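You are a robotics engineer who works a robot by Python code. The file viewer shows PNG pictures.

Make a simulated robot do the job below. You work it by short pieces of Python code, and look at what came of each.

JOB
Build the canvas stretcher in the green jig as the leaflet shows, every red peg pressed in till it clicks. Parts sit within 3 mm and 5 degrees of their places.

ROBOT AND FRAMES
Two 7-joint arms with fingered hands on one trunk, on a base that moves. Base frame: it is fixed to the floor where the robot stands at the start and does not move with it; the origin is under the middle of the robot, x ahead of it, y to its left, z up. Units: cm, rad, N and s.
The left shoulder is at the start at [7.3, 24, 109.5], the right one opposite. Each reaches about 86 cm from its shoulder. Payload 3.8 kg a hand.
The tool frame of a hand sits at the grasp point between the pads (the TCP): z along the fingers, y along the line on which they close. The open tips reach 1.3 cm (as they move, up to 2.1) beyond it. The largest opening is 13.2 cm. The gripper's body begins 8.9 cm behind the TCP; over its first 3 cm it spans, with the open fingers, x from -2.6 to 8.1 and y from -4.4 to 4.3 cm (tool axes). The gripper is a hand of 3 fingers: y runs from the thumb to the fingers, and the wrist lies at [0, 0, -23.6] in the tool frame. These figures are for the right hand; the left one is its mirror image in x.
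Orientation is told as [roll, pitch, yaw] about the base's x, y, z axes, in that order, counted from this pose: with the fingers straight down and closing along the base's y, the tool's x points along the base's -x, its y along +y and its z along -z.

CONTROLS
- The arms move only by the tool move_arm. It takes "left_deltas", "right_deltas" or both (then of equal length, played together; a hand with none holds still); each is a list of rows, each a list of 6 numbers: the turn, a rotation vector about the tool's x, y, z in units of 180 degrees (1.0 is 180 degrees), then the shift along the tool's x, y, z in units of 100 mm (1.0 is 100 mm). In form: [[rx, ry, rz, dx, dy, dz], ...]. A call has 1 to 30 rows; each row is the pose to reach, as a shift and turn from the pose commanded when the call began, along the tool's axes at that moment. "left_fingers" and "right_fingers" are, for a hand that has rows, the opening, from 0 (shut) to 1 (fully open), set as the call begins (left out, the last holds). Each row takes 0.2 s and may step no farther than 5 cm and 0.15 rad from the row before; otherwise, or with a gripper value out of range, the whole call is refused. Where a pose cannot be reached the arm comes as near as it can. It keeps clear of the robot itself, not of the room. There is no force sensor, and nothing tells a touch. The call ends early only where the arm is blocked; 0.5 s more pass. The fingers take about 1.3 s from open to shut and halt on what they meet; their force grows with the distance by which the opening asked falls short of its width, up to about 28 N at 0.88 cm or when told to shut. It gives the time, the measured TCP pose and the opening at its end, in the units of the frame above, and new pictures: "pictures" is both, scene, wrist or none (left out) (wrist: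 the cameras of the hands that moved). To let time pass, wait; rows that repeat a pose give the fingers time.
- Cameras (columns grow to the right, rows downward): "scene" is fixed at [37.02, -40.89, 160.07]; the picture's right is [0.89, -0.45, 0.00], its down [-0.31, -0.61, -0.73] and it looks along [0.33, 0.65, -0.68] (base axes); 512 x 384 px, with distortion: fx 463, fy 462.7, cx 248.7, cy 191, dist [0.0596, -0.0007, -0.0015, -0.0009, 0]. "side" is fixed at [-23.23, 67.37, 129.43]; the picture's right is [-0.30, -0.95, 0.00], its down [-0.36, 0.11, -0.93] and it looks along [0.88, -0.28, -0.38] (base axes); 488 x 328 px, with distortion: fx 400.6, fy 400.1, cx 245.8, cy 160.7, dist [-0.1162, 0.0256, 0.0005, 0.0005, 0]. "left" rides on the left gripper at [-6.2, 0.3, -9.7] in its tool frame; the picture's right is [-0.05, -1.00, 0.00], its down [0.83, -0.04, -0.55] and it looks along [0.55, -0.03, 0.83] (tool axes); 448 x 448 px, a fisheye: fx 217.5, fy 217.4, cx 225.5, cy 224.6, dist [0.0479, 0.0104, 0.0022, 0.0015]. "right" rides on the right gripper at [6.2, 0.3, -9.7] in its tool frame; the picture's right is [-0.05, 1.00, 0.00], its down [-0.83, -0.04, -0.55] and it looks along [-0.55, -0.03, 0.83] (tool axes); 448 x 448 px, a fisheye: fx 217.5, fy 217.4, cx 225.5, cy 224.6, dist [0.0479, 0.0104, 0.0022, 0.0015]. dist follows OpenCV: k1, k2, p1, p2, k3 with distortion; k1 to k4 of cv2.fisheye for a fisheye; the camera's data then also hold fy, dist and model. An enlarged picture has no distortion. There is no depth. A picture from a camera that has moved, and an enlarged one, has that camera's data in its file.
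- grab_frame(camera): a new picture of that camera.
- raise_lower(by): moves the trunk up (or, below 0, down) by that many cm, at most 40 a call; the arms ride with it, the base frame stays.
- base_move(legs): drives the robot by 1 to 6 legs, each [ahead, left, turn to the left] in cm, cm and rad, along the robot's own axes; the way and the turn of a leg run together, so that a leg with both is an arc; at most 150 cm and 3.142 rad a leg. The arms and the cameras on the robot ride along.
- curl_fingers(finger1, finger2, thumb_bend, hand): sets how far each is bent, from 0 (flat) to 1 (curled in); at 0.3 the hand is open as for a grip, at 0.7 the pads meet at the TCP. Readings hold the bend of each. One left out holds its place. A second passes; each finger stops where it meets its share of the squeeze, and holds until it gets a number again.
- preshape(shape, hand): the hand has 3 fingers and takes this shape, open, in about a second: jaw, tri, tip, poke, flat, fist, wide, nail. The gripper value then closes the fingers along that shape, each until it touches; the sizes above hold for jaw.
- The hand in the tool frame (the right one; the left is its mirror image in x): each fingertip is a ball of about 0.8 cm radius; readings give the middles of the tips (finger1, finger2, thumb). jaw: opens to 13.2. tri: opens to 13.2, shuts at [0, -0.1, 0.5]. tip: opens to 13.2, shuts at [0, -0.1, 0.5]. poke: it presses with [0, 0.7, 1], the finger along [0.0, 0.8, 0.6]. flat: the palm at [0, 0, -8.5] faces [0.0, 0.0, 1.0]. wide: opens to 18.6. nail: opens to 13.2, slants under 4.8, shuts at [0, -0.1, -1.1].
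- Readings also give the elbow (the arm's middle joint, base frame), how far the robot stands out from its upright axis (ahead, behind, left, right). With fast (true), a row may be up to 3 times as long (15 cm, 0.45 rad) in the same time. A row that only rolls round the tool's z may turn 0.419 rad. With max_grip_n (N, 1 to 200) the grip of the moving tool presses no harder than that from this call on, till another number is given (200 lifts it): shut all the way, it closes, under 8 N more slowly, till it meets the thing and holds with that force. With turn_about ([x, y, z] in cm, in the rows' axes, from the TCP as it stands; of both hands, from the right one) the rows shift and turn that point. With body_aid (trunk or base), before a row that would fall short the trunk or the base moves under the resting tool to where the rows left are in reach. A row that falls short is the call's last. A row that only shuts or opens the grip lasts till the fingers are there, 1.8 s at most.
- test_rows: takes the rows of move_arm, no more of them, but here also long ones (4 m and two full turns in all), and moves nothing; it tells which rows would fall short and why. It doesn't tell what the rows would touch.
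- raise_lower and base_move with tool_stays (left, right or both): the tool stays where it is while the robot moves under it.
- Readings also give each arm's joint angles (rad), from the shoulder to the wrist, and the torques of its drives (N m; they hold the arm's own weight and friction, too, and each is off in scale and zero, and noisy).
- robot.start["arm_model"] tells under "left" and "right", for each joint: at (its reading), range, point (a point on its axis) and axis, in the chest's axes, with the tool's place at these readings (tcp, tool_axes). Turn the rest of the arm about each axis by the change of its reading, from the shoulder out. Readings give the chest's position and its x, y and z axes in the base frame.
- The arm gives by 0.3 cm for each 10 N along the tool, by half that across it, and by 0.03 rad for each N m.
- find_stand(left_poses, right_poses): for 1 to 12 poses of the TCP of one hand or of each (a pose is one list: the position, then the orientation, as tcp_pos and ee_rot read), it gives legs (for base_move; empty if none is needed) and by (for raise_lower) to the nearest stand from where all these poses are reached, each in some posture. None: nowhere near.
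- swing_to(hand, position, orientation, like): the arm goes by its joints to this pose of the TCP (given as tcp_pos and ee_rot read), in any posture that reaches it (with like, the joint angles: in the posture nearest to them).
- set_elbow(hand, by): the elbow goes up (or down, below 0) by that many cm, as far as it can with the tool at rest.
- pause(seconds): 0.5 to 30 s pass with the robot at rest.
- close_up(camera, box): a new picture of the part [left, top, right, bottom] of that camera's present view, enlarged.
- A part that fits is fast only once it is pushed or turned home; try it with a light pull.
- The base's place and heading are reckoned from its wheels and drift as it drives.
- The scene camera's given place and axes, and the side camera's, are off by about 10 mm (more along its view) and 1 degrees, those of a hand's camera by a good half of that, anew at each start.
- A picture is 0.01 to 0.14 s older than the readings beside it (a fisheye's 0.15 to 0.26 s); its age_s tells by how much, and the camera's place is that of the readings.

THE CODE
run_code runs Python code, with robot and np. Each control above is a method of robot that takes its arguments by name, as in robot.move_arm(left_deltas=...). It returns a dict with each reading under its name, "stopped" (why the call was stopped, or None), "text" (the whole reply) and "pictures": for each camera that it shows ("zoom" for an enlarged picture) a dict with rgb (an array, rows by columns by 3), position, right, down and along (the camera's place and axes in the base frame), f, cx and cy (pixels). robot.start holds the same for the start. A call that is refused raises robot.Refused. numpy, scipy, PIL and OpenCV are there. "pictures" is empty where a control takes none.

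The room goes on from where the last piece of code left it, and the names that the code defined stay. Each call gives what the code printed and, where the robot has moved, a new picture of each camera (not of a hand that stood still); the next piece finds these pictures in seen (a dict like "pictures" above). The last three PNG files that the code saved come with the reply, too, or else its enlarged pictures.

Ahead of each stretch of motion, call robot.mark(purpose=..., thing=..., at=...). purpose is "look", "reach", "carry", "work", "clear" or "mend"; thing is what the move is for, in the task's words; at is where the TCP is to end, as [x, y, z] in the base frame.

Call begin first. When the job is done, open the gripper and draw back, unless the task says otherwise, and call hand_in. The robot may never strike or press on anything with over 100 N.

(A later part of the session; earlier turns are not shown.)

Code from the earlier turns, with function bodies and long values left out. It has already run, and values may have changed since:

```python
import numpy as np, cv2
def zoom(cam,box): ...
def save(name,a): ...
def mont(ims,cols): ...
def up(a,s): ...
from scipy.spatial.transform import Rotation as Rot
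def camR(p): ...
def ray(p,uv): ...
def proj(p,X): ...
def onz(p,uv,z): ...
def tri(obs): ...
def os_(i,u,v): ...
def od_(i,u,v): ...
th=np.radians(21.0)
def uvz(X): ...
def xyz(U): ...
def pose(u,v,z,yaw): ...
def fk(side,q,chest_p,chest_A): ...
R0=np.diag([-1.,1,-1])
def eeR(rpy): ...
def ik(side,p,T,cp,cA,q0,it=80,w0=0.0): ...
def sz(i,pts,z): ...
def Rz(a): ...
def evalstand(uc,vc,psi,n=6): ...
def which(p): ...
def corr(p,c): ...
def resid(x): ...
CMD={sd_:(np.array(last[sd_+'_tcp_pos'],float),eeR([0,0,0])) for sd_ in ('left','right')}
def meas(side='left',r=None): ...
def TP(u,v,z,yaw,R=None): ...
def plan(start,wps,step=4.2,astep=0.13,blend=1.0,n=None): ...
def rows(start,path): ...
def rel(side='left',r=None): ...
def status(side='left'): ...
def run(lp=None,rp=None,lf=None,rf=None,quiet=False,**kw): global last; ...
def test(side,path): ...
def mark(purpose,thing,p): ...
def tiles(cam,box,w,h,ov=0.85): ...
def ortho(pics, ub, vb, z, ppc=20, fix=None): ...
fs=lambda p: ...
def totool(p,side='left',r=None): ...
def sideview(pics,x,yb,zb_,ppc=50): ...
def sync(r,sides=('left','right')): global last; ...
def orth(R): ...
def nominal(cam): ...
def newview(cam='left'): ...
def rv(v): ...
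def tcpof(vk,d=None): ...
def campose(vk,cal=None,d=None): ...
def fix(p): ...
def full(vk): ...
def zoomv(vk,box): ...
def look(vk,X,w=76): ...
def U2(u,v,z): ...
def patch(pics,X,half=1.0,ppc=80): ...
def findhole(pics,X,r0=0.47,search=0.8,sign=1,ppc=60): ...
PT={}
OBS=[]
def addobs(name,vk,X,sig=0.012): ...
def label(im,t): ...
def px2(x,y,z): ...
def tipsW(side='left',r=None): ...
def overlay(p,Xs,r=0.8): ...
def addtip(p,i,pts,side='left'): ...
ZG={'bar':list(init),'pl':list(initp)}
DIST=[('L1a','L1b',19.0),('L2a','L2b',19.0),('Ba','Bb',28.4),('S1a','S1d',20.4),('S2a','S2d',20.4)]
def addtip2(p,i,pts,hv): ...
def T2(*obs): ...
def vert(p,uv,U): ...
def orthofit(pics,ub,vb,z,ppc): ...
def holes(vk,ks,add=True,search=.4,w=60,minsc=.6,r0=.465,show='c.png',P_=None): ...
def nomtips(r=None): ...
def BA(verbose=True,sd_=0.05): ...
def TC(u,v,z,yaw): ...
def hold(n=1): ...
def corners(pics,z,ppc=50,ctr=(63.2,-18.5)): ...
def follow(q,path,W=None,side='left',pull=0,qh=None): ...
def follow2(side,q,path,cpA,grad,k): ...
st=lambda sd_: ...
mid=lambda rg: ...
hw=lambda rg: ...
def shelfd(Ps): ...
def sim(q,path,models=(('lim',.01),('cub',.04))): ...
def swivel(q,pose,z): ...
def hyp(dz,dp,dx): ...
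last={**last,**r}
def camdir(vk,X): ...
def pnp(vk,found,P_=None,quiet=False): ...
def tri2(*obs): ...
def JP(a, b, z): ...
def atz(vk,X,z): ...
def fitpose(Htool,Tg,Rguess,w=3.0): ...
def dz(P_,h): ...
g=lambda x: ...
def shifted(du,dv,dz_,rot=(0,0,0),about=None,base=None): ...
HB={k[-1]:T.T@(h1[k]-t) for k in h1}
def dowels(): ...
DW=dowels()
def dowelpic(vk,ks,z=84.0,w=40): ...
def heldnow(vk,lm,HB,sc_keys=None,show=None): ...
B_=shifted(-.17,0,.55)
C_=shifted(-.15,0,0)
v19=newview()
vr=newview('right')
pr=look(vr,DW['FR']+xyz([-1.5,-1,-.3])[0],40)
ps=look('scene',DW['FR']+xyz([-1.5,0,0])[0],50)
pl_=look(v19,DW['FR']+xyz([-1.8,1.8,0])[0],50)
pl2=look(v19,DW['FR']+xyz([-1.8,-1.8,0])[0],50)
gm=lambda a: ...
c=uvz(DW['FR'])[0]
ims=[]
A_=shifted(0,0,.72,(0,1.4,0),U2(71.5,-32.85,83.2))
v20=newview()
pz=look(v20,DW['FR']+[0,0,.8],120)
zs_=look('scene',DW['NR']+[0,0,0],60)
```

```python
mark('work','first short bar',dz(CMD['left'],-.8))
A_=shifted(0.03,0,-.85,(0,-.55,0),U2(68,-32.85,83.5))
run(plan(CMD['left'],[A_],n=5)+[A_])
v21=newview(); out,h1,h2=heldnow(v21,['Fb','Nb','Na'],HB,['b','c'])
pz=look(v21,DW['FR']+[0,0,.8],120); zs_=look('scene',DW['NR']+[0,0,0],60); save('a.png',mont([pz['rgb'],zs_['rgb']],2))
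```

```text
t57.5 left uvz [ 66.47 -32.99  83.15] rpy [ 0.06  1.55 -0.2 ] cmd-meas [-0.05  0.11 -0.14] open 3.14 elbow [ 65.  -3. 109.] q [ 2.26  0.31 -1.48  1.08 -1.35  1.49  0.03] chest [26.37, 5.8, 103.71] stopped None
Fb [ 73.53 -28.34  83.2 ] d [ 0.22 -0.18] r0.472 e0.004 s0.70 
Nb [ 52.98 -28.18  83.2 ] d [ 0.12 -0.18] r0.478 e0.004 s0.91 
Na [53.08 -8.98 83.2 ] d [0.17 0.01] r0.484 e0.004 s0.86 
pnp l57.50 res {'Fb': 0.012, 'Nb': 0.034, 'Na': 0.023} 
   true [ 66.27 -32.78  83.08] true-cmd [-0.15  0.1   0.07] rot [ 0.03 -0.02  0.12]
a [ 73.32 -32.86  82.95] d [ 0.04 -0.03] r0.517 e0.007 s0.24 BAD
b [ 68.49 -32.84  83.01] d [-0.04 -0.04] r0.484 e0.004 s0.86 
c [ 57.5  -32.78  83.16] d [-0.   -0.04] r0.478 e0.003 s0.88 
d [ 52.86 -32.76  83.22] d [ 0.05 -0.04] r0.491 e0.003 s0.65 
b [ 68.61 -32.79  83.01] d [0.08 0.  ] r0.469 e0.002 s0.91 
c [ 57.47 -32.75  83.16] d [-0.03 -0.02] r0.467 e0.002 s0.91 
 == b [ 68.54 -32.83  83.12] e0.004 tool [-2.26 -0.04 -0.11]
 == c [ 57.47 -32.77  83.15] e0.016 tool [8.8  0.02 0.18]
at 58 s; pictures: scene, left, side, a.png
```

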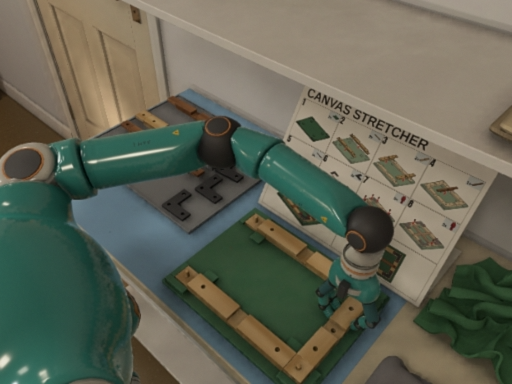

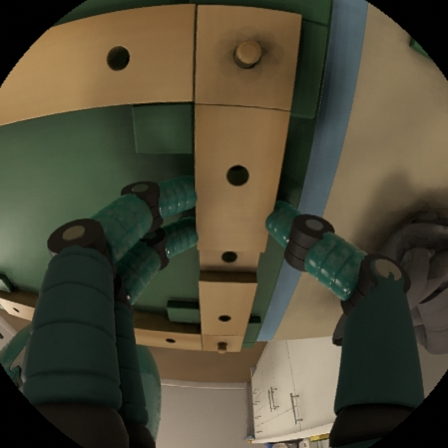

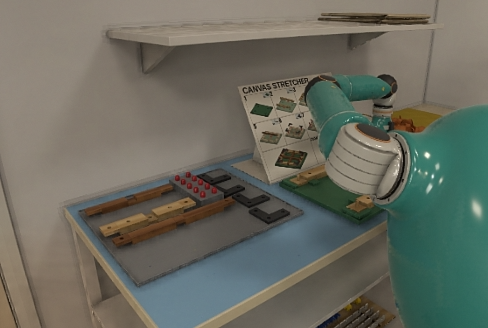

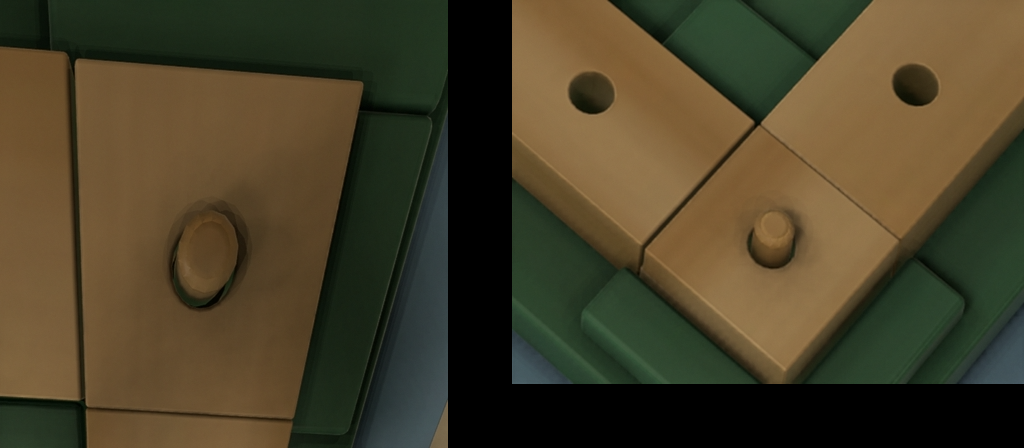

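```python
OBS[:]=[o for o in OBS if o['n'] not in ('Fa','Fb','Na','Nb')]
Hk={'kFb':PT['Fb'],'kNb':PT['Nb'],'kNa':PT['Na'],'kRf':U2(68.54,-32.83,83.15),'kRn':U2(57.47,-32.77,83.15)}
holes(v21,list(Hk),P_=Hk,show=None,search=.3); holes('scene',list(Hk),P_=Hk,show=None,search=.3)
ZG['frame']=list(Hk); DIST+=[('kNa','kNb',19.0),('kRf','kRn',11.0)]
mark('clear','first short bar',dz(CMD['left'],4))
A_=dz(CMD['left'],.05); run([A_],lf=0.36,quiet=True)
OFF=np.array([0.08,0.0,0.0])
mark('reach','second short bar',TP(82.25,40.4,82.45,90))
path=plan(CMD['left'],[dz(A_,4),TC(69,2,87.3,35),TC(80,35,87,85),TC(82.25,40.4,85.5,90),TC(82.25,40.4,84.2,90)],blend=1.3); path+=[path[-1]]*2; sim(last['left_joint angles'],path); tt=test('left',path); print(tt)
if 'every row' in tt: run(path,lf=0.33)
v22=newview(); fd=holes(v22,['S1a','S1b','S1c','S1d','Ba','Bb'],add=True,search=.5,minsc=.4)
BA()
```

```text
kFb [ 73.3  -28.15  83.2 ] d [-0.01  0.01] r0.467 e0.003 s0.87 
kNb [ 52.87 -28.04  83.2 ] d [ 0.   -0.03] r0.476 e0.003 s0.88 
kNa [52.93 -8.97 83.2 ] d [0.02 0.02] r0.482 e0.004 s0.79 
kRf [ 68.55 -32.83  83.15] d [0.01 0.  ] r0.475 e0.003 s0.88 
kRn [ 57.47 -32.78  83.15] d [ 0.   -0.01] r0.479 e0.003 s0.87 
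kFb [ 72.95 -28.41  83.2 ] d [-0.36 -0.25] r0.431 e0.009 s0.26 BAD
kNb [ 52.8 -28.   83.2] d [-0.06 -0.  ] r0.467 e0.002 s0.90 
kNa [52.91 -8.99 83.2 ] d [-0. -0.] r0.468 e0.002 s0.89 
kRf [ 68.52 -32.83  83.15] d [-0.02  0.  ] r0.467 e0.002 s0.89 
kRn [ 57.47 -32.75  83.15] d [0.   0.02] r0.467 e0.002 s0.90 
   lim min dist 8.9 at row 6/23 elbow [ 70.  20. 113.] end elbow [ 53.  44. 113.] q [ 1.89  2.03 -1.61  1.51 -1.26  1.38  0.23]
   cub min dist 8.9 at row 6/23 elbow [ 70.  20. 113.] end elbow [ 53.  44. 113.] q [ 1.82  2.03 -1.55  1.51 -1.25  1.37  0.23]
every row is in reach
left 
t63.6 left uvz [82.15 40.41 84.3 ] rpy [-0.06 -0.11 90.04] cmd-meas [ 0.02 -0.01 -0.1 ] open 4.37 elbow [ 53.  44. 113.] q [ 2.    2.04 -1.71  1.51 -1.28  1.39  0.24] chest [26.37, 5.79, 103.84] stopped None
S1a [82.21 47.49 82.41] d [-0.02  0.02] r0.472 e0.004 s0.83 
S1b [82.19 42.74 82.41] d [-0.04 -0.03] r0.469 e0.003 s0.85 
S1c [82.11 31.66 82.41] d [-0.07 -0.11] r0.466 e0.006 s0.93 
S1d [82.08 26.92 82.41] d [-0.08 -0.14] r0.463 e0.008 s0.91 
Ba [76.15 47.02 82.41] d [-0.09  0.04] r0.485 e0.003 s0.81 
Bb [75.98 18.42 82.41] d [-0.16 -0.16] r0.464 e0.006 s0.76 
scene 30 rms 0.006 max 0.015 L1a 
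l6.00 16 rms 0.004 max 0.009 L1a ('drot', array([-0.01, -0.  ,  0.02]), 'true-read', array([-0.19,  0.05,  0.11]), 'true-cmd', array([-0.19,  0.05,  0.11]), array([-0.01,  0.  ,  0.02]))
l9.70 6 rms 0.006 max 0.011 L1a ('drot', array([ 0.05,  0.13, -0.06]), 'true-read', array([-0.03, -0.15, -0.14]), 'true-cmd', array([-0.06,  0.05,  0.01]), array([0.03, 0.05, 0.03]))
l15.20 7 rms 0.003 max 0.004 P2r ('drot', array([ 0.09, -0.03, -0.08]), 'true-read', array([ 0.07, -0.05,  0.11]), 'true-cmd', array([0.05, 0.03, 0.19]), array([ 0.07, -0.12,  0.01]))
l25.70 7 rms 0.004 max 0.006 P2c ('drot', array([-0.01,  0.08,  0.08]), 'true-read', array([0.08, 0.01, 0.07]), 'true-cmd', array([ 0.07, -0.  ,  0.03]), array([-0.27,  0.07,  0.12]))
l40.10 10 rms 0.002 max 0.004 Bb ('drot', array([-0.12,  0.02, -0.04]), 'true-read', array([ 0.04,  0.02, -0.09]), 'true-cmd', array([ 0.11,  0.02, -0.04]), array([0.02, 0.01, 0.05]))
l57.50 5 rms 0.003 max 0.004 kNb ('drot', array([-0.04,  0.01,  0.04]), 'true-read', array([-0.06,  0.1 ,  0.03]), 'true-cmd', array([-0.02, -0.01,  0.17]), array([ 0.03, -0.14, -0.03]))
l63.60 6 rms 0.002 max 0.004 Bb ('drot', array([-0.03, -0.01,  0.16]), 'true-read', array([ 0.04,  0.02, -0.08]), 'true-cmd', array([0.02, 0.03, 0.02]), array([ 0.08, -0.06,  0.19]))
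scene [-0.71  0.16  0.65] [ 0.46  0.16 -0.64] +- [0.06 0.07 0.12] [0.23 0.12 0.16]
left [ 0.02 -0.24  0.11] [0.7  0.36 0.97] +- [0.09 0.09 0.13] [0.03 0.03 0.04]
right [ 0. -0. -0.] [ 0. -0. -0.] +- [0.47 0.47 0.47] [0.55 0.55 0.55]
tip radius 0.815 z {'bar': 82.411, 'pl': 81.409, 'frame': 83.277} dist [19.03, 19.02, 28.41, 20.41, 20.41, 19.02, 11.01]
at 64 s; pictures: scene, left, side, c.png
```

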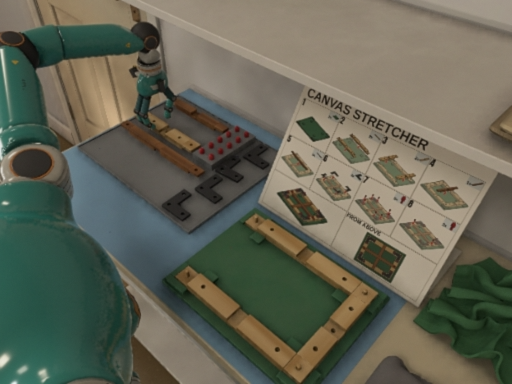

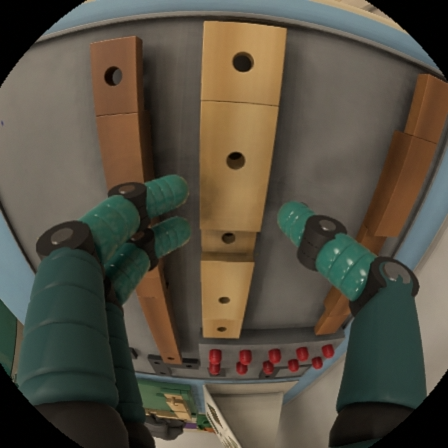

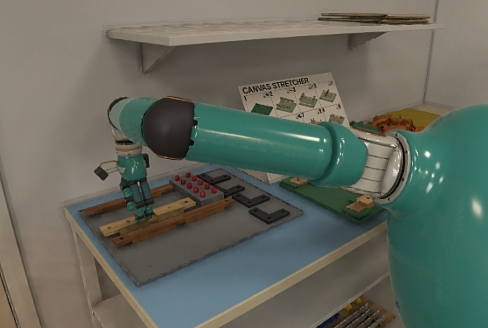

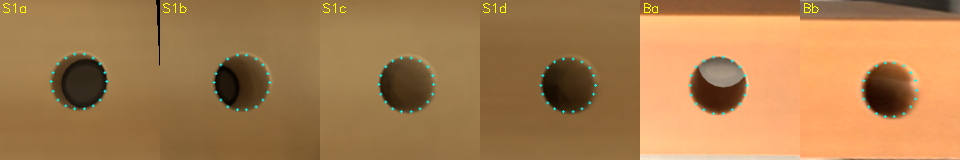

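```python
ZT=83.277
print({k:uvz(PT[k])[0] for k in Hk})
LM={'Na':U2(53.1,-9,ZT),'Nb':PT['kNb'],'Fa':U2(73.5,-9.1,ZT),'Fb':PT['kFb'],'Rf':PT['kRf'],'Rn':PT['kRn']}
def refresh(ks=None,search=.35):
    f=holes('scene',ks or list(LM),P_=LM,add=False,show=None,search=search); LM.update(f); PT.update(f); return f
refresh(); DW=dowels(); print({k:uvz(X)[0] for k,X in DW.items()},np.linalg.norm(DW['FL']-DW['NL']),np.linalg.norm(DW['FR']-DW['NR']))
t,T=tcpof(v22); OFF=uvz(t-CMD['left'][0])[0]; m=uvz((PT['S1a']+PT['S1d'])/2)[0]; e=uvz(PT['S1a']-PT['S1d'])[0]; e/=e[1]; g_=m+3.1*e; print(g_,OFF)
run(plan(CMD['left'],[TC(g_[0]-.03,g_[1],82.43,90-np.degrees(e[0]))],n=4),quiet=True)
run(hold(4),lf=0); print(last['left_fingertips'])
v23=newview(); fd=holes(v23,['Ba','Bb','P2c','P2r'],add=False,search=.5,minsc=.4,show='a.png'); pnp(v23,fd)
h1=holes(v23,['S1a','S1b','S1c','S1d'],add=False,search=.4,minsc=.25)
t,T=tcpof(v23); HB={k[-1]:T.T@(h1[k]-t) for k in h1}; print(HB)
```

```text
{'kFb': array([ 73.43, -28.23,  83.28]), 'kNb': array([ 53.01, -28.16,  83.28]), 'kNa': array([53.06, -9.14, 83.28]), 'kRf': array([ 68.7 , -32.92,  83.28]), 'kRn': array([ 57.68, -32.89,  83.28])}
Na [53.05 -9.14 83.28] d [-0.05 -0.14] r0.467 e0.002 s0.90 
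Nb [ 53.01 -28.15  83.28] d [0.   0.01] r0.467 e0.002 s0.91 
Fa [73.5  -9.2  83.28] d [ 0.  -0.1] r0.467 e0.002 s0.90 
Fb [ 73.46 -28.22  83.28] d [0.03 0.01] r0.465 e0.003 s0.90 
Rf [ 68.71 -32.93  83.28] d [ 0.01 -0.01] r0.466 e0.003 s0.91 
Rn [ 57.68 -32.89  83.28] d [-0.01 -0.  ] r0.466 e0.002 s0.91 
{'FL': array([73.51, -4.51, 83.28]), 'FR': array([ 73.45, -32.91,  83.28]), 'NL': array([53.06, -4.45, 83.28]), 'NR': array([ 53.  , -32.85,  83.28])} 20.456751507422734 20.442518133287102
[82.2  40.38 82.41] [0.02 0.03 0.02]
t66.4 left uvz [82.08 40.2  82.61] rpy [-0.06 -0.11 90.04] cmd-meas [ 0.07  0.15 -0.2 ] open 3.22 elbow [ 53.  44. 112.] q [ 1.97  2.03 -1.74  1.52 -1.27  1.33  0.24] chest [26.37, 5.79, 103.84] stopped None
[[-1.21, 2.39, 0.5], [1.24, 2.48, 0.45], [0.04, -2.26, 0.33]]
Ba [76.04 46.89 82.41] d [-0.15 -0.1 ] r0.488 e0.005 s0.74 
Bb [75.99 18.12 82.41] d [-0.22 -0.45] r0.471 e0.007 s0.73 
P2c [73.06 13.   81.41] d [-0.25 -0.47] r0.481 e0.007 s0.75 
P2r [73.06  8.28 81.41] d [-0.25 -0.48] r0.479 e0.008 s0.75 
pnp l66.40 res {'Ba': 0.002, 'Bb': 0.004, 'P2c': 0.005, 'P2r': 0.005} 
   true [82.18 40.32 82.5 ] true-cmd [ 0.03 -0.03  0.09] rot [ 0.11 -0.04  0.13]
S1a [82.08 47.5  82.41] d [-0.13  0.01] r0.475 e0.003 s0.45 
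S1b [82.09 42.75 82.41] d [-0.12 -0.03] r0.470 e0.003 s0.80 
S1c [82.11 31.67 82.41] d [-0.1 -0.1] r0.469 e0.004 s0.90 
S1d [82.11 26.97 82.41] d [-0.1  -0.11] r0.465 e0.006 s0.87 
{'a': array([-7.18,  0.08,  0.1 ]), 'b': array([-2.43,  0.08,  0.09]), 'c': array([8.64, 0.09, 0.07]), 'd': array([13.35,  0.1 ,  0.06])}
at 66 s; pictures: scene, left, side, a.png, c.png
```

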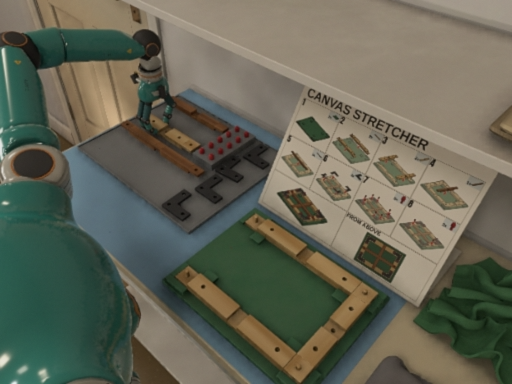

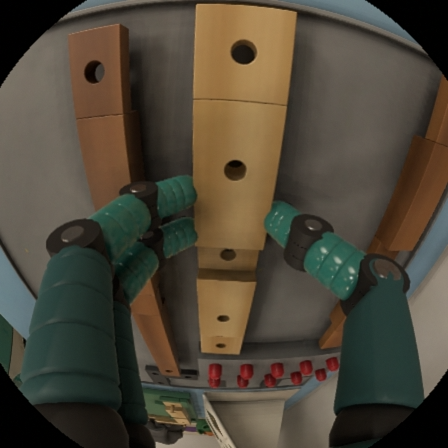

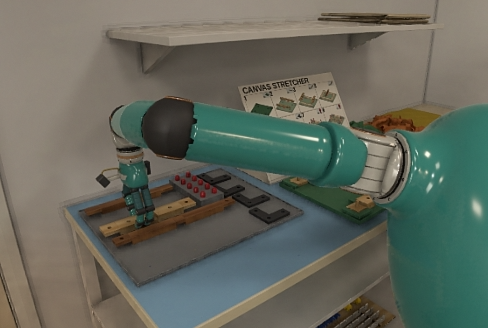

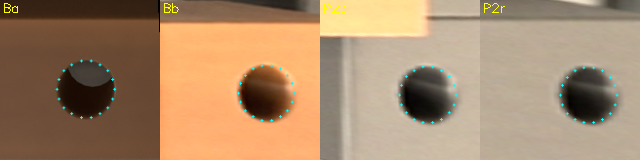

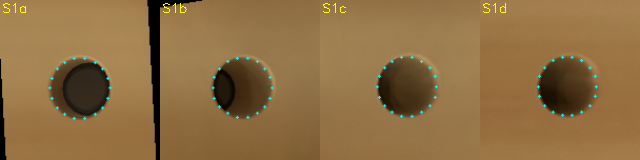

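```python
HB={k:np.array([v[0]*.995-.03,v[1],z]) for (k,v),z in zip(HB.items(),(-.05,.0,.13,.19))}
p,R=fitpose([HB['a'],HB['d']],[DW['FL'],DW['NL']],Rz(th)@R0); print(uvz(p),Rot.from_matrix(Rz(-th)@R@R0.T).as_euler('xyz',degrees=True))
goal=(p-xyz([-.02,0.0,0.1])[0],R)
mark('carry','second short bar',goal)
path=plan(CMD['left'],[TC(82,40.3,87.3,90),TC(73,22,87.5,50),dz(goal,4.2),dz(goal,1.9)],blend=1.3); path+=[path[-1]]*3; sim(last['left_joint angles'],path); tt=test('left',path); print(tt)
if 'every row' in tt: run(path)
v24=newview(); out,h1,h2=heldnow(v24,['Fa','Na','Nb','Rn'],HB,show='b.png')
X=DW['FL']+[0,0,.8]; pz=look(v24,X,50); im=patch([pz],X,1.0,160); cv2.circle(im,(160,160),int(.24*160),(0,255,255),1)
zs_=look('scene',DW['NL']+[0,0,1],50)
save('a.png',mont([gm(im),zs_['rgb']],2))
```

```text
[[66.33 -4.58 83.31]] [ 0.    0.67 -0.12]
   lim min dist 9.9 at row 12/19 elbow [ 67.  30. 112.] end elbow [ 70.  25. 111.] q [ 2.1   1.21 -1.38  2.16 -1.38  1.48  0.2 ]
   cub min dist 10.4 at row 4/19 elbow [ 51.  45. 113.] end elbow [ 70.  25. 110.] q [ 2.07  1.21 -1.33  2.16 -1.39  1.5   0.21]
every row is in reach
left 
t70.3 left uvz [66.41 -4.51 85.37] rpy [ 0.17  0.57 -0.09] cmd-meas [-0.07 -0.07 -0.26] open 3.18 elbow [ 70.  25. 113.] q [ 2.2   1.22 -1.5   2.16 -1.35  1.42  0.19] chest [26.36, 5.83, 103.75] stopped None
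Fa [73.46 -9.28 83.28] d [-0.04 -0.08] r0.484 e0.004 s0.93 
Na [52.58 -9.16 83.28] d [-0.47 -0.02] r0.484 e0.005 s0.89 
Nb [ 52.49 -28.64  83.28] d [-0.52 -0.49] r0.468 e0.005 s0.74 
Rn [ 57.78 -32.38  83.28] d [0.1  0.51] r0.427 e0.000 s0.20 BAD
pnp l70.30 res {'Fa': 0.01, 'Na': 0.015, 'Nb': 0.009} 
   true [66.48 -4.57 85.14] true-cmd [0.13 0.01 0.03] rot [ 0.21 -0.05  0.1 ]
a [73.64 -4.53 85.11] d [-0.01 -0.05] r0.464 e0.003 s0.44 
b [68.9  -4.54 85.11] d [-0.03 -0.05] r0.477 e0.003 s0.89 
c [58.03 -4.5  85.1 ] d [ 0.13 -0.03] r0.463 e0.005 s0.88 
d [53.49 -4.49 85.09] d [ 0.27 -0.02] r0.455 e0.007 s0.87 
a [73.72 -4.44 85.11] d [0.07 0.05] r0.463 e0.004 s0.83 
b [68.96 -4.48 85.11] d [0.03 0.01] r0.464 e0.003 s0.87 
c [57.86 -4.56 85.1 ] d [-0.05 -0.09] r0.465 e0.002 s0.90 
d [53.13 -4.59 85.09] d [-0.09 -0.13] r0.465 e0.002 s0.90 
 == a [73.62 -4.53 85.25] e0.001 tool [-7.14  0.05 -0.19]
 == b [68.92 -4.53 85.18] e0.007 tool [-2.44  0.04 -0.07]
 == c [57.9  -4.51 85.02] e0.001 tool [8.58 0.06 0.21]
 == d [53.19 -4.5  84.95] e0.005 tool [13.28  0.06  0.33]
at 70 s; pictures: scene, left, side, b.png, a.png
```

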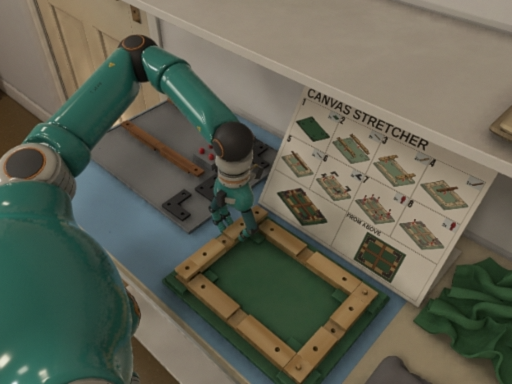

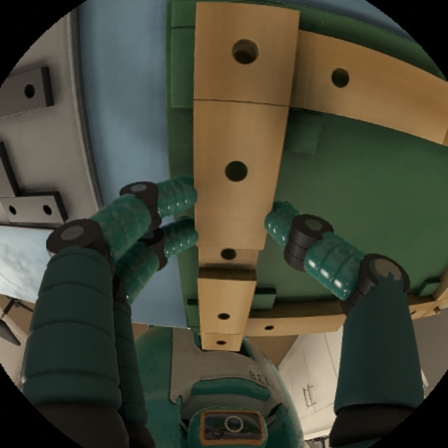

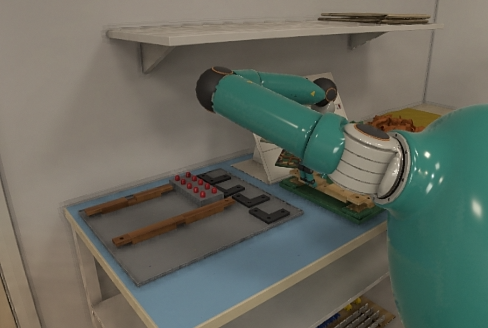

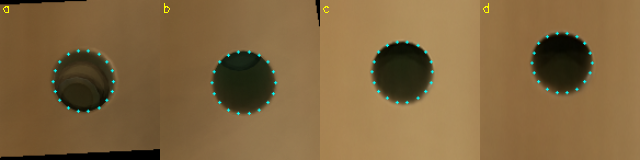

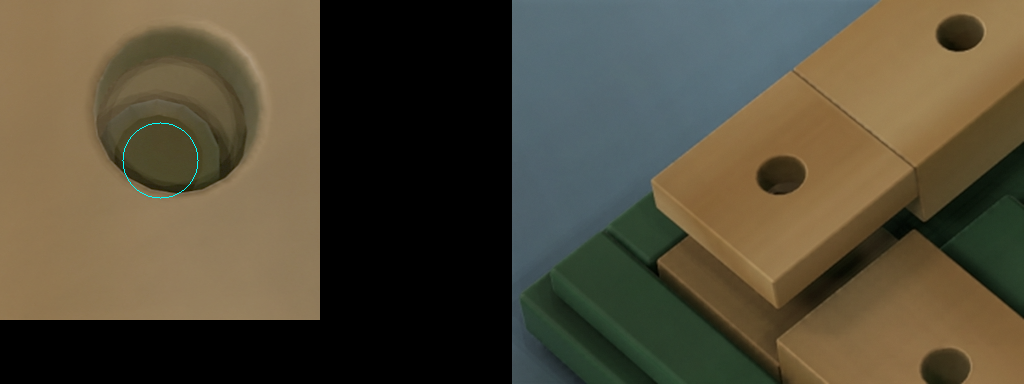

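```python
t,T=tcpof(v24); HB={k:T.T@(X-t) for k,X in out.items()}
A_=shifted(-.12,.04,-.05,(0,.84,0),U2(63.4,-4.5,85.1))
run([A_,A_,dz(A_,-.25),dz(A_,-.5),dz(A_,-.6),dz(A_,-.6)])
v25=newview(); out,h1,h2=heldnow(v25,['Fa','Na','Nb'],HB)
```

```text
t71.6 left uvz [66.18 -4.48 84.65] rpy [-0.06  1.43 -0.03] cmd-meas [ 0.05 -0.05 -0.23] open 3.18 elbow [ 70.  25. 112.] q [ 2.19  1.22 -1.5   2.16 -1.35  1.4   0.18] chest [26.36, 5.83, 103.75] stopped None
Fa [73.36 -9.28 83.28] d [-0.14 -0.08] r0.477 e0.003 s0.94 
Na [52.82 -9.18 83.28] d [-0.23 -0.04] r0.476 e0.006 s0.90 
Nb [ 52.73 -28.38  83.28] d [-0.28 -0.22] r0.468 e0.003 s0.74 
pnp l71.60 res {'Fa': 0.013, 'Na': 0.015, 'Nb': 0.01} 
   true [66.33 -4.47 84.58] true-cmd [0.1  0.07 0.16] rot [0.02 0.04 0.07]
a [73.46 -4.42 84.57] d [-0.  0.] r0.453 e0.003 s0.40 
b [68.77 -4.43 84.58] d [ 0.01 -0.  ] r0.474 e0.004 s0.88 
c [57.76 -4.39 84.6 ] d [0.01 0.01] r0.470 e0.005 s0.88 
d [53.05 -4.38 84.61] d [0.   0.01] r0.467 e0.006 s0.86 
a [73.36 -4.46 84.57] d [-0.11 -0.03] r0.461 e0.003 s0.83 
b [68.65 -4.46 84.58] d [-0.12 -0.03] r0.462 e0.003 s0.85 
c [57.64 -4.44 84.6 ] d [-0.11 -0.04] r0.463 e0.003 s0.89 
d [52.92 -4.46 84.61] d [-0.12 -0.07] r0.462 e0.002 s0.87 
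 == a [73.46 -4.41 84.47] e0.030 tool [-7.13  0.06 -0.09]
 == b [68.72 -4.42 84.49] e0.023 tool [-2.39  0.05  0.03]
 == c [57.67 -4.4  84.54] e0.004 tool [8.66 0.06 0.27]
 == d [52.95 -4.4  84.55] e0.018 tool [13.38  0.05  0.39]
at 72 s; pictures: scene, left, side, 502_zoom.png, 503_zoom.png, 504_zoom.png
```

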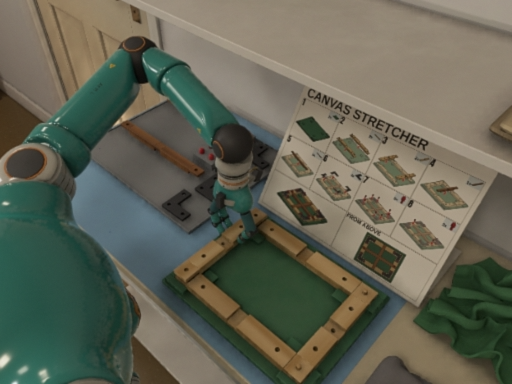

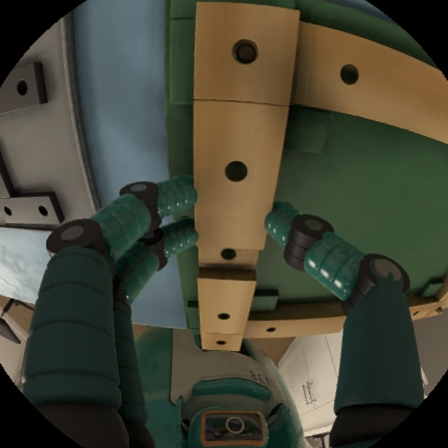

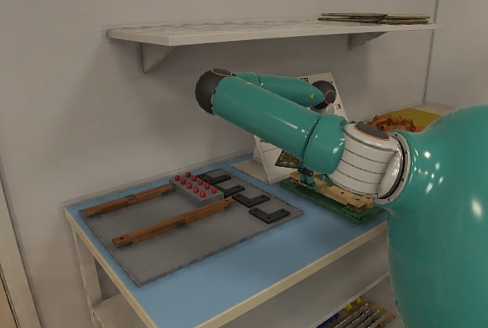

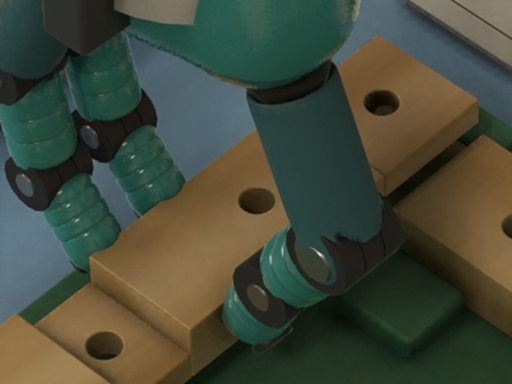

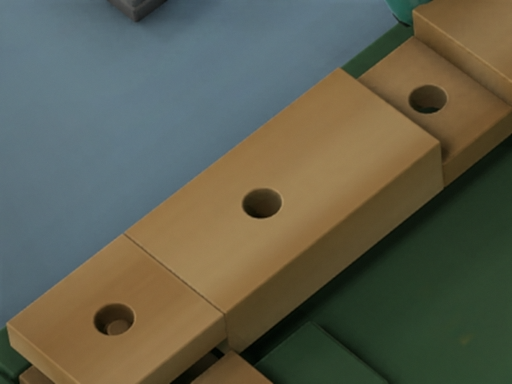

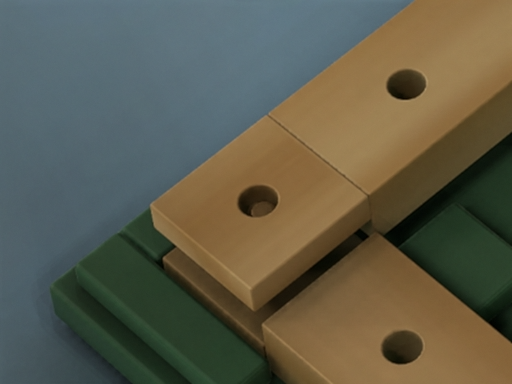

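```python
refresh(['Fa','Na','Nb','Fb']); DW=dowels(); print({k:uvz(X)[0] for k,X in DW.items()})
fd=holes(v25,['Fa','Na','Nb'],add=False,show=None); pnp(v25,fd)
t,T=tcpof(v25); cur={k:uvz(t+T@HB[k])[0] for k in 'ad'}; print(cur)
e=(uvz(DW['FL'])[0]-cur['a']+uvz(DW['NL'])[0]-cur['d'])/2; print(e)
A_=shifted(np.clip(e[0],-.08,.08)*.8,np.clip(e[1],-.08,.08)*.8,0,(0,-.15,0),U2(63.4,-4.5,84.5))
mark('work','second short bar',dz(A_,-1.3))
run([A_,dz(A_,-.15),dz(A_,-.35),dz(A_,-.55),dz(A_,-.8),dz(A_,-1.05),dz(A_,-1.25),dz(A_,-1.3)])
v26=newview(); out,h1,h2=heldnow(v26,['Fa','Na','Nb'],HB,['b','c'])
save('a.png',mont([look('scene',DW[k],50)['rgb'] for k in ('NL','FL')],2))
```

```text
Fa [73.47 -9.21 83.28] d [-0.03 -0.01] r0.467 e0.001 s0.89 
Na [53.02 -9.14 83.28] d [-0.02 -0.  ] r0.467 e0.002 s0.90 
Nb [ 53.01 -28.15  83.28] d [0. 0.] r0.467 e0.002 s0.91 
Fb [ 73.46 -28.22  83.28] d [-0.  0.] r0.465 e0.003 s0.90 
{'FL': array([73.47, -4.51, 83.28]), 'FR': array([ 73.45, -32.91,  83.28]), 'NL': array([53.02, -4.45, 83.28]), 'NR': array([ 53.01, -32.85,  83.28])}
Fa [73.49 -9.21 83.28] d [0.02 0.  ] r0.471 e0.003 s0.92 
Na [53.07 -9.12 83.28] d [0.04 0.02] r0.474 e0.006 s0.88 
Nb [ 53.01 -28.17  83.28] d [-0.   -0.02] r0.465 e0.005 s0.73 
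pnp l71.60 res {'Fa': 0.008, 'Na': 0.009, 'Nb': 0.006} 
   true [66.29 -4.47 84.59] true-cmd [0.07 0.07 0.17] rot [0.05 0.01 0.11]
{'a': array([73.43, -4.43, 84.59]), 'd': array([53.01, -4.4 , 84.61])}
[ 0.03 -0.07 -1.32]
t73.3 left uvz [66.26 -4.68 83.66] rpy [-0.11  1.43 -0.14] cmd-meas [-0.01  0.09 -0.53] open 3.2 elbow [ 69.  25. 112.] q [ 2.17  1.21 -1.5   2.16 -1.38  1.39  0.19] chest [26.36, 5.84, 103.86] stopped None
Fa [73.43 -9.37 83.28] d [-0.04 -0.16] r0.474 e0.003 s0.94 
Na [52.9  -9.26 83.28] d [-0.12 -0.11] r0.474 e0.005 s0.90 
Nb [ 52.82 -28.42  83.28] d [-0.2  -0.27] r0.466 e0.004 s0.74 
pnp l73.30 res {'Fa': 0.006, 'Na': 0.007, 'Nb': 0.003} 
   true [66.31 -4.57 83.6 ] true-cmd [0.05 0.02 0.48] rot [-0.06  0.15  0.04]
a [73.49 -4.52 83.6 ] d [0.04 0.01] r0.520 e0.011 s0.27 BAD
b [68.78 -4.53 83.6 ] d [0.03 0.  ] r0.474 e0.005 s0.86 
c [57.15 -4.51 83.62] d [-0.58 -0.02] r0.476 e0.004 s0.24 
d [53.39 -4.81 83.62] d [ 0.37 -0.33] r0.502 e0.008 s0.08 BAD
b [68.7  -4.57 83.6 ] d [-0.04 -0.04] r0.456 e0.007 s0.82 
c [57.92 -4.27 83.62] d [0.19 0.22] r0.461 e0.008 s0.88 
 == b [68.75 -4.53 83.54] e0.002 tool [-2.44  0.04  0.  ]
 == c [57.75 -4.49 83.96] e0.001 tool [ 8.57  0.07 -0.13]
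at 73 s; pictures: scene, left, side, a.png
```

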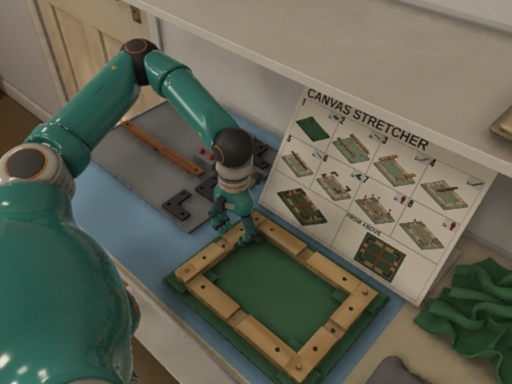

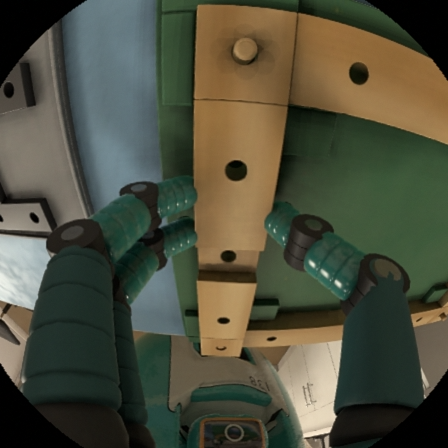

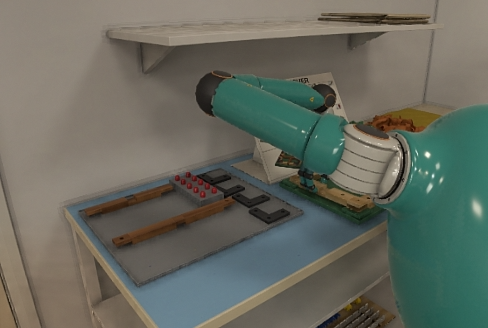

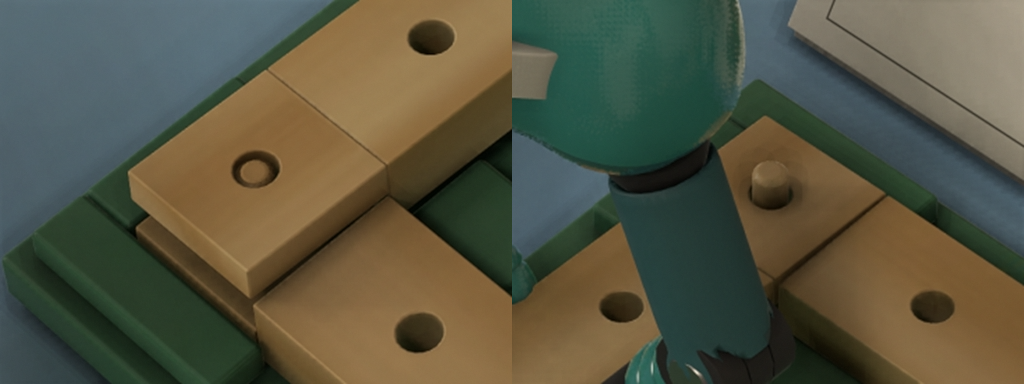

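```python
ps=look('scene',DW['NL']+xyz([1,-1,0])[0],40); c=uvz(DW['NL'])[0]
ims=[]
for z in (84.1,ZT,ZT-.8):
    im=gm(ortho([ps],(c[0]-3,c[0]+3),(c[1]-3,c[1]+3),z,80,fix))[:480,:480].copy()
    for d in (-1.8,0,1.8):
        k=int(240+d*80)
        for j in range(0,480,12): im[k,j:j+3]=(0,255,255); im[j:j+3,k]=(0,255,255)
    ims.append(im)
save('b.png',mont(ims,3))
pz=look(v26,DW['NL']+xyz([2,0,0])[0],60); pr=look(vr,DW['NL'],40); pd=look('side',DW['NL'],40)
save('a.png',mont([gm(p['rgb']) for p in (ps,pz,pr,pd)],2))
refresh(['Fa','Na','Nb','Fb'])
```

```text
Fa [73.46 -9.22 83.28] d [-0.   -0.01] r0.466 e0.002 s0.89 
Na [52.99 -9.18 83.28] d [-0.03 -0.04] r0.466 e0.002 s0.90 
Nb [ 53.02 -28.19  83.28] d [ 0.   -0.04] r0.468 e0.003 s0.91 
Fb [ 73.46 -28.23  83.28] d [ 0.01 -0.01] r0.466 e0.004 s0.91
at 73 s; pictures: b.png, a.png
```

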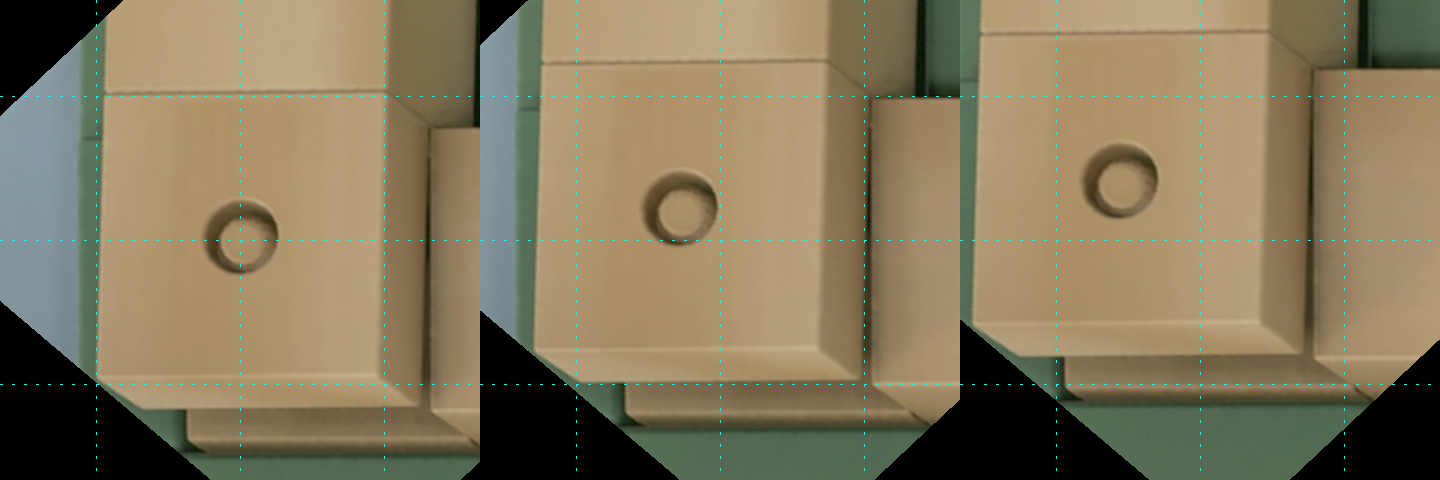

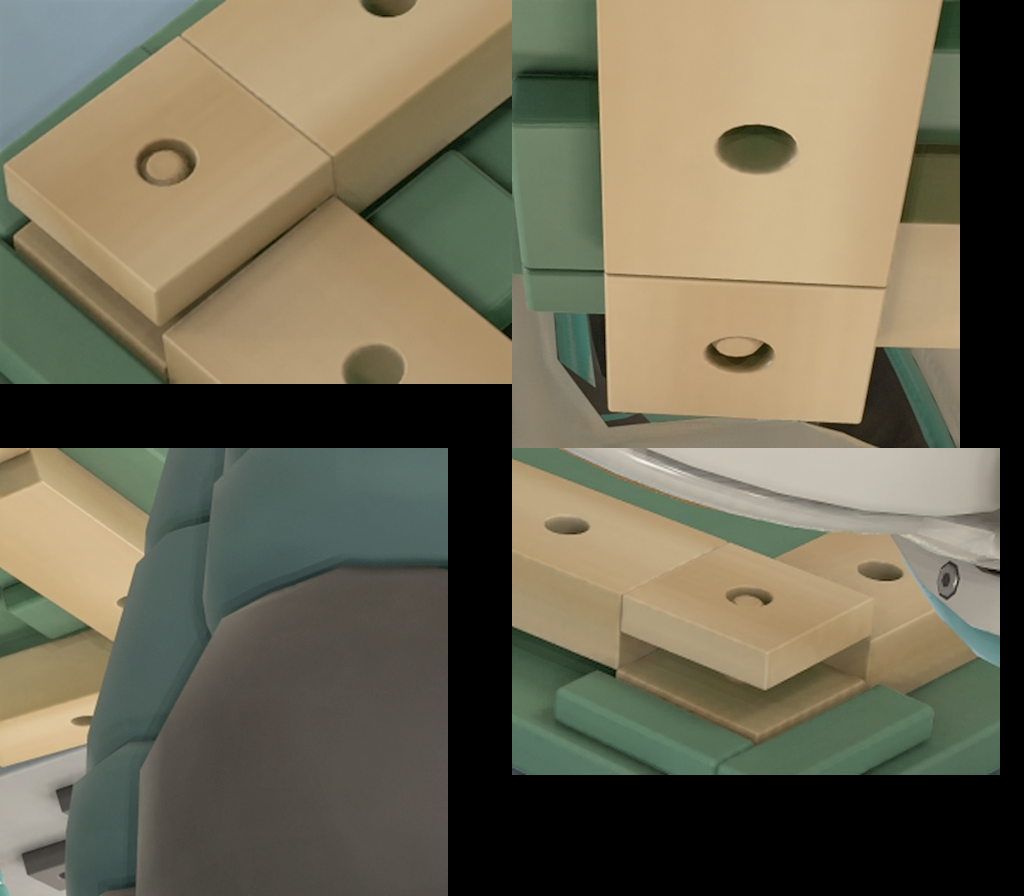

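```python
mark('mend','second short bar',CMD['left'])
A_=shifted(.10,0.02,.36,(0,-1.1,0),U2(54.9,-4.5,83.2))
run(plan(CMD['left'],[A_],n=3)+[A_,A_])
v27=newview(); out,h1,h2=heldnow(v27,['Fa','Na','Nb'],HB,['b','c'])
save('a.png',mont([gm(look(k,DW['NL'],40)['rgb']) for k in ('scene','side')],2))
```

```text
t74.7 left uvz [66.2  -4.59 83.97] rpy [ 0.06  0.06 -0.09] cmd-meas [ 0.15  0.02 -0.27] open 3.2 elbow [ 70.  25. 113.] q [ 2.18  1.21 -1.52  2.18 -1.4   1.38  0.21] chest [26.29, 5.81, 104.2] stopped None
Fa [73.43 -9.43 83.28] d [-0.03 -0.21] r0.487 e0.003 s0.92 
Na [52.77 -9.24 83.28] d [-0.23 -0.06] r0.472 e0.004 s0.90 
Nb [ 52.75 -28.43  83.28] d [-0.26 -0.24] r0.463 e0.004 s0.75 
pnp l74.70 res {'Fa': 0.015, 'Na': 0.019, 'Nb': 0.009} 
   true [66.26 -4.52 83.82] true-cmd [-0.09  0.05  0.11] rot [0.03 0.08 0.18]
a [73.41 -4.46 83.96] d [0.01 0.01] r0.503 e0.010 s0.34 
b [68.75 -4.49 83.87] d [ 0.06 -0.02] r0.470 e0.004 s0.85 
c [57.08 -4.53 83.66] d [-0.6  -0.06] r0.473 e0.004 s0.22 
d [53.33 -4.1  83.57] d [0.35 0.37] r0.424 e0.014 s0.09 BAD
b [68.65 -4.62 83.87] d [-0.05 -0.14] r0.452 e0.007 s0.80 
c [57.92 -4.29 83.66] d [0.24 0.18] r0.464 e0.005 s0.89 
 == b [68.72 -4.52 83.74] e0.022 tool [-2.46 -0.    0.06]
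 == c [57.73 -4.51 84.04] e0.012 tool [ 8.53  0.02 -0.17]
at 75 s; pictures: scene, side, a.png
```

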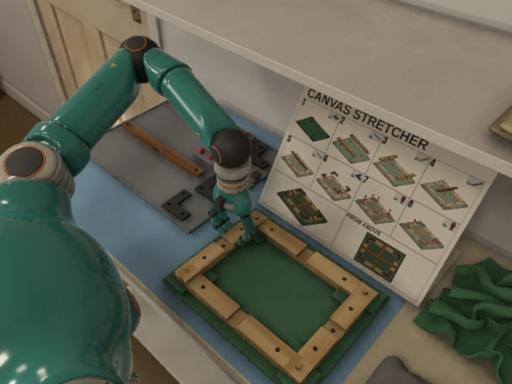

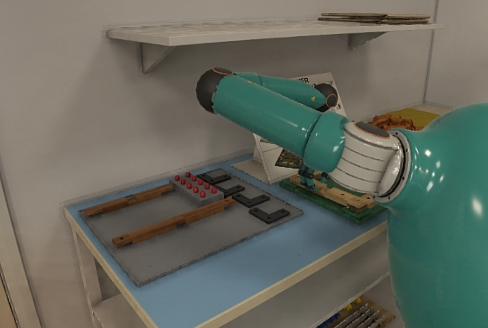

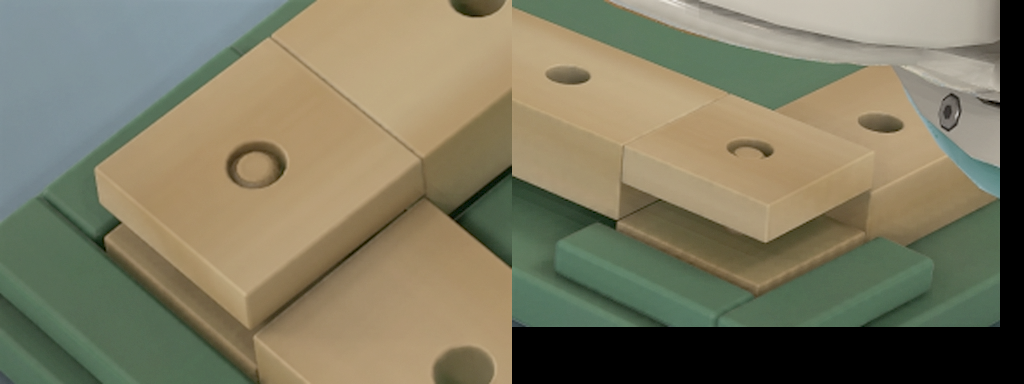

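```python
A_=shifted(-.02,.06,.2,(0,.9,-.25),U2(71,-4.5,83.2))
run(plan(CMD['left'],[A_],n=3)+[A_,A_])
v28=newview(); HB['c'][2]=.1;HB['b'][2]=0;HB['d'][2]=.13; out,h1,h2=heldnow(v28,['Fa','Na','Nb'],HB,['b','c'])
refresh(['Fa','Na','Nb','Fb']); DW=dowels(); print({k:uvz(X)[0] for k,X in DW.items()})
save('a.png',mont([gm(look(k,DW['NL'],40)['rgb']) for k in ('scene','side')],2))
```

```text
t76.1 left uvz [66.37 -4.41 84.11] rpy [ 0.11  1.15 -0.49] cmd-meas [-0.03 -0.08 -0.13] open 3.19 elbow [ 70.  25. 112.] q [ 2.17  1.22 -1.52  2.16 -1.38  1.39  0.18] chest [26.3, 5.81, 104.2] stopped None
Fa [73.47 -9.21 83.28] d [0.01 0.01] r0.476 e0.003 s0.95 
Na [53.04 -9.1  83.28] d [0.05 0.08] r0.471 e0.004 s0.90 
Nb [ 53.08 -28.02  83.28] d [0.06 0.16] r0.457 e0.004 s0.77 
pnp l76.10 res {'Fa': 0.007, 'Na': 0.011, 'Nb': 0.006} 
   true [66.36 -4.44 84.1 ] true-cmd [0.02 0.04 0.12] rot [ 0.05  0.1  -0.02]
a [73.48 -4.46 84.13] d [-0.01 -0.01] r0.473 e0.003 s0.45 
b [68.78 -4.46 84.04] d [-0.01 -0.04] r0.477 e0.003 s0.87 
c [57.87 -4.41 84.18] d [ 0.09 -0.08] r0.468 e0.006 s0.88 
d [53.32 -4.39 84.26] d [ 0.24 -0.1 ] r0.462 e0.006 s0.75 
b [68.86 -4.44 84.04] d [ 0.06 -0.02] r0.461 e0.004 s0.84 
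c [57.81 -4.42 84.18] d [ 0.03 -0.09] r0.464 e0.004 s0.89 
 == b [68.81 -4.46 84.1 ] e0.014 tool [-2.45 -0.   -0.06]
 == c [57.82 -4.41 84.16] e0.004 tool [ 8.53 -0.02  0.12]
Fa [73.5  -9.2  83.28] d [0.04 0.01] r0.467 e0.002 s0.89 
Na [53.06 -9.13 83.28] d [0.06 0.05] r0.467 e0.002 s0.90 
Nb [ 53.01 -28.14  83.28] d [-0.    0.05] r0.467 e0.002 s0.91 
Fb [ 73.45 -28.22  83.28] d [-0.01  0.01] r0.465 e0.003 s0.90 
{'FL': array([73.52, -4.51, 83.28]), 'FR': array([ 73.44, -32.91,  83.28]), 'NL': array([53.07, -4.44, 83.28]), 'NR': array([ 53.  , -32.84,  83.28])}
at 76 s; pictures: scene, side, a.png
```

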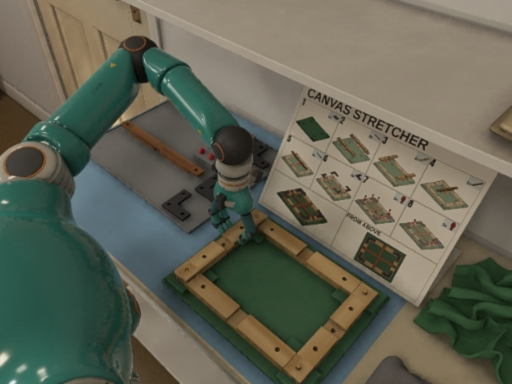

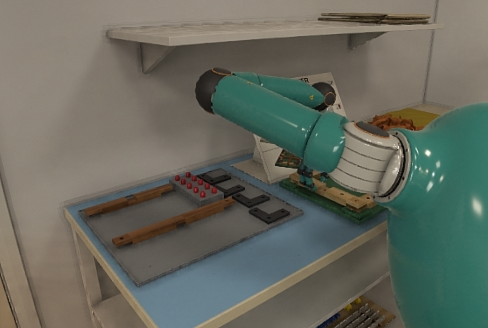

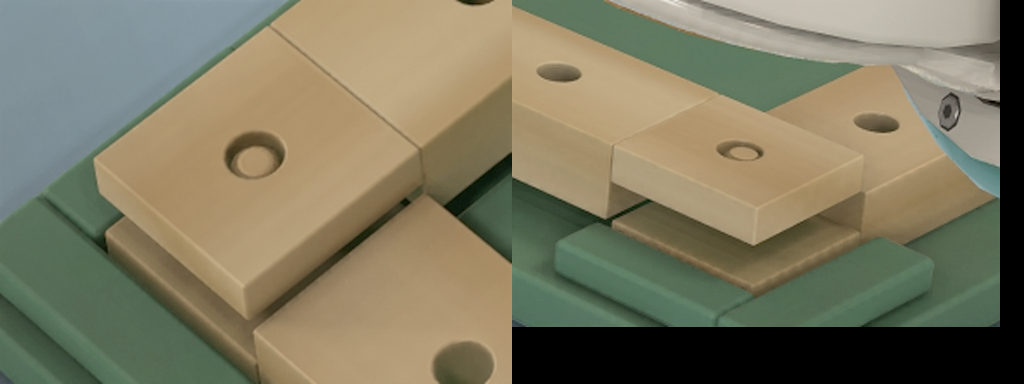

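```python
mark('work','second short bar',dz(CMD['left'],-.9))
A_=shifted(0,-.015,-.15,(0,-.3,0),U2(70,-4.5,83.2)); B_=shifted(0,-.035,-.9,(0,-.2,0),U2(66,-4.5,83.2))
run([A_]+plan(A_,[B_],n=5)+[B_])
v29=newview(); out,h1,h2=heldnow(v29,['Fa','Na','Nb'],HB,['b','c'])
save('a.png',mont([gm(look(k,DW[j],40)['rgb']) for j in ('NL','FL') for k in ('scene','side')],2))
```

```text
t77.5 left uvz [66.24 -4.69 83.36] rpy [ 0.    1.03 -0.43] cmd-meas [ 0.1   0.17 -0.28] open 3.21 elbow [ 69.  25. 112.] q [ 2.16  1.21 -1.52  2.17 -1.4   1.38  0.19] chest [26.28, 5.8, 104.2] stopped None
Fa [73.39 -9.48 83.28] d [-0.11 -0.27] r0.476 e0.004 s0.91 
Na [52.72 -9.36 83.28] d [-0.33 -0.23] r0.479 e0.005 s0.89 
Nb [ 52.62 -28.64  83.28] d [-0.39 -0.5 ] r0.470 e0.004 s0.77 
pnp l77.50 res {'Fa': 0.008, 'Na': 0.008, 'Nb': 0.006} 
   true [66.36 -4.5  83.25] true-cmd [0.03 0.02 0.17] rot [ 0.04  0.13 -0.01]
a [73.57 -4.55 83.3 ] d [ 0.07 -0.05] r0.538 e0.010 s0.20 BAD
b [68.78 -4.54 83.21] d [-0.02 -0.06] r0.478 e0.003 s0.86 
c [57.84 -4.46 83.31] d [ 0.05 -0.08] r0.473 e0.005 s0.88 
d [53.27 -4.43 83.37] d [ 0.19 -0.08] r0.485 e0.003 s0.65 
b [68.84 -4.5  83.21] d [ 0.04 -0.03] r0.463 e0.004 s0.83 
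c [57.76 -4.5  83.31] d [-0.03 -0.11] r0.467 e0.002 s0.90 
 == b [68.8  -4.54 83.26] e0.001 tool [-2.44 -0.02 -0.06]
 == c [57.78 -4.47 83.27] e0.004 tool [ 8.59 -0.02  0.14]
at 78 s; pictures: scene, left, side, a.png
```

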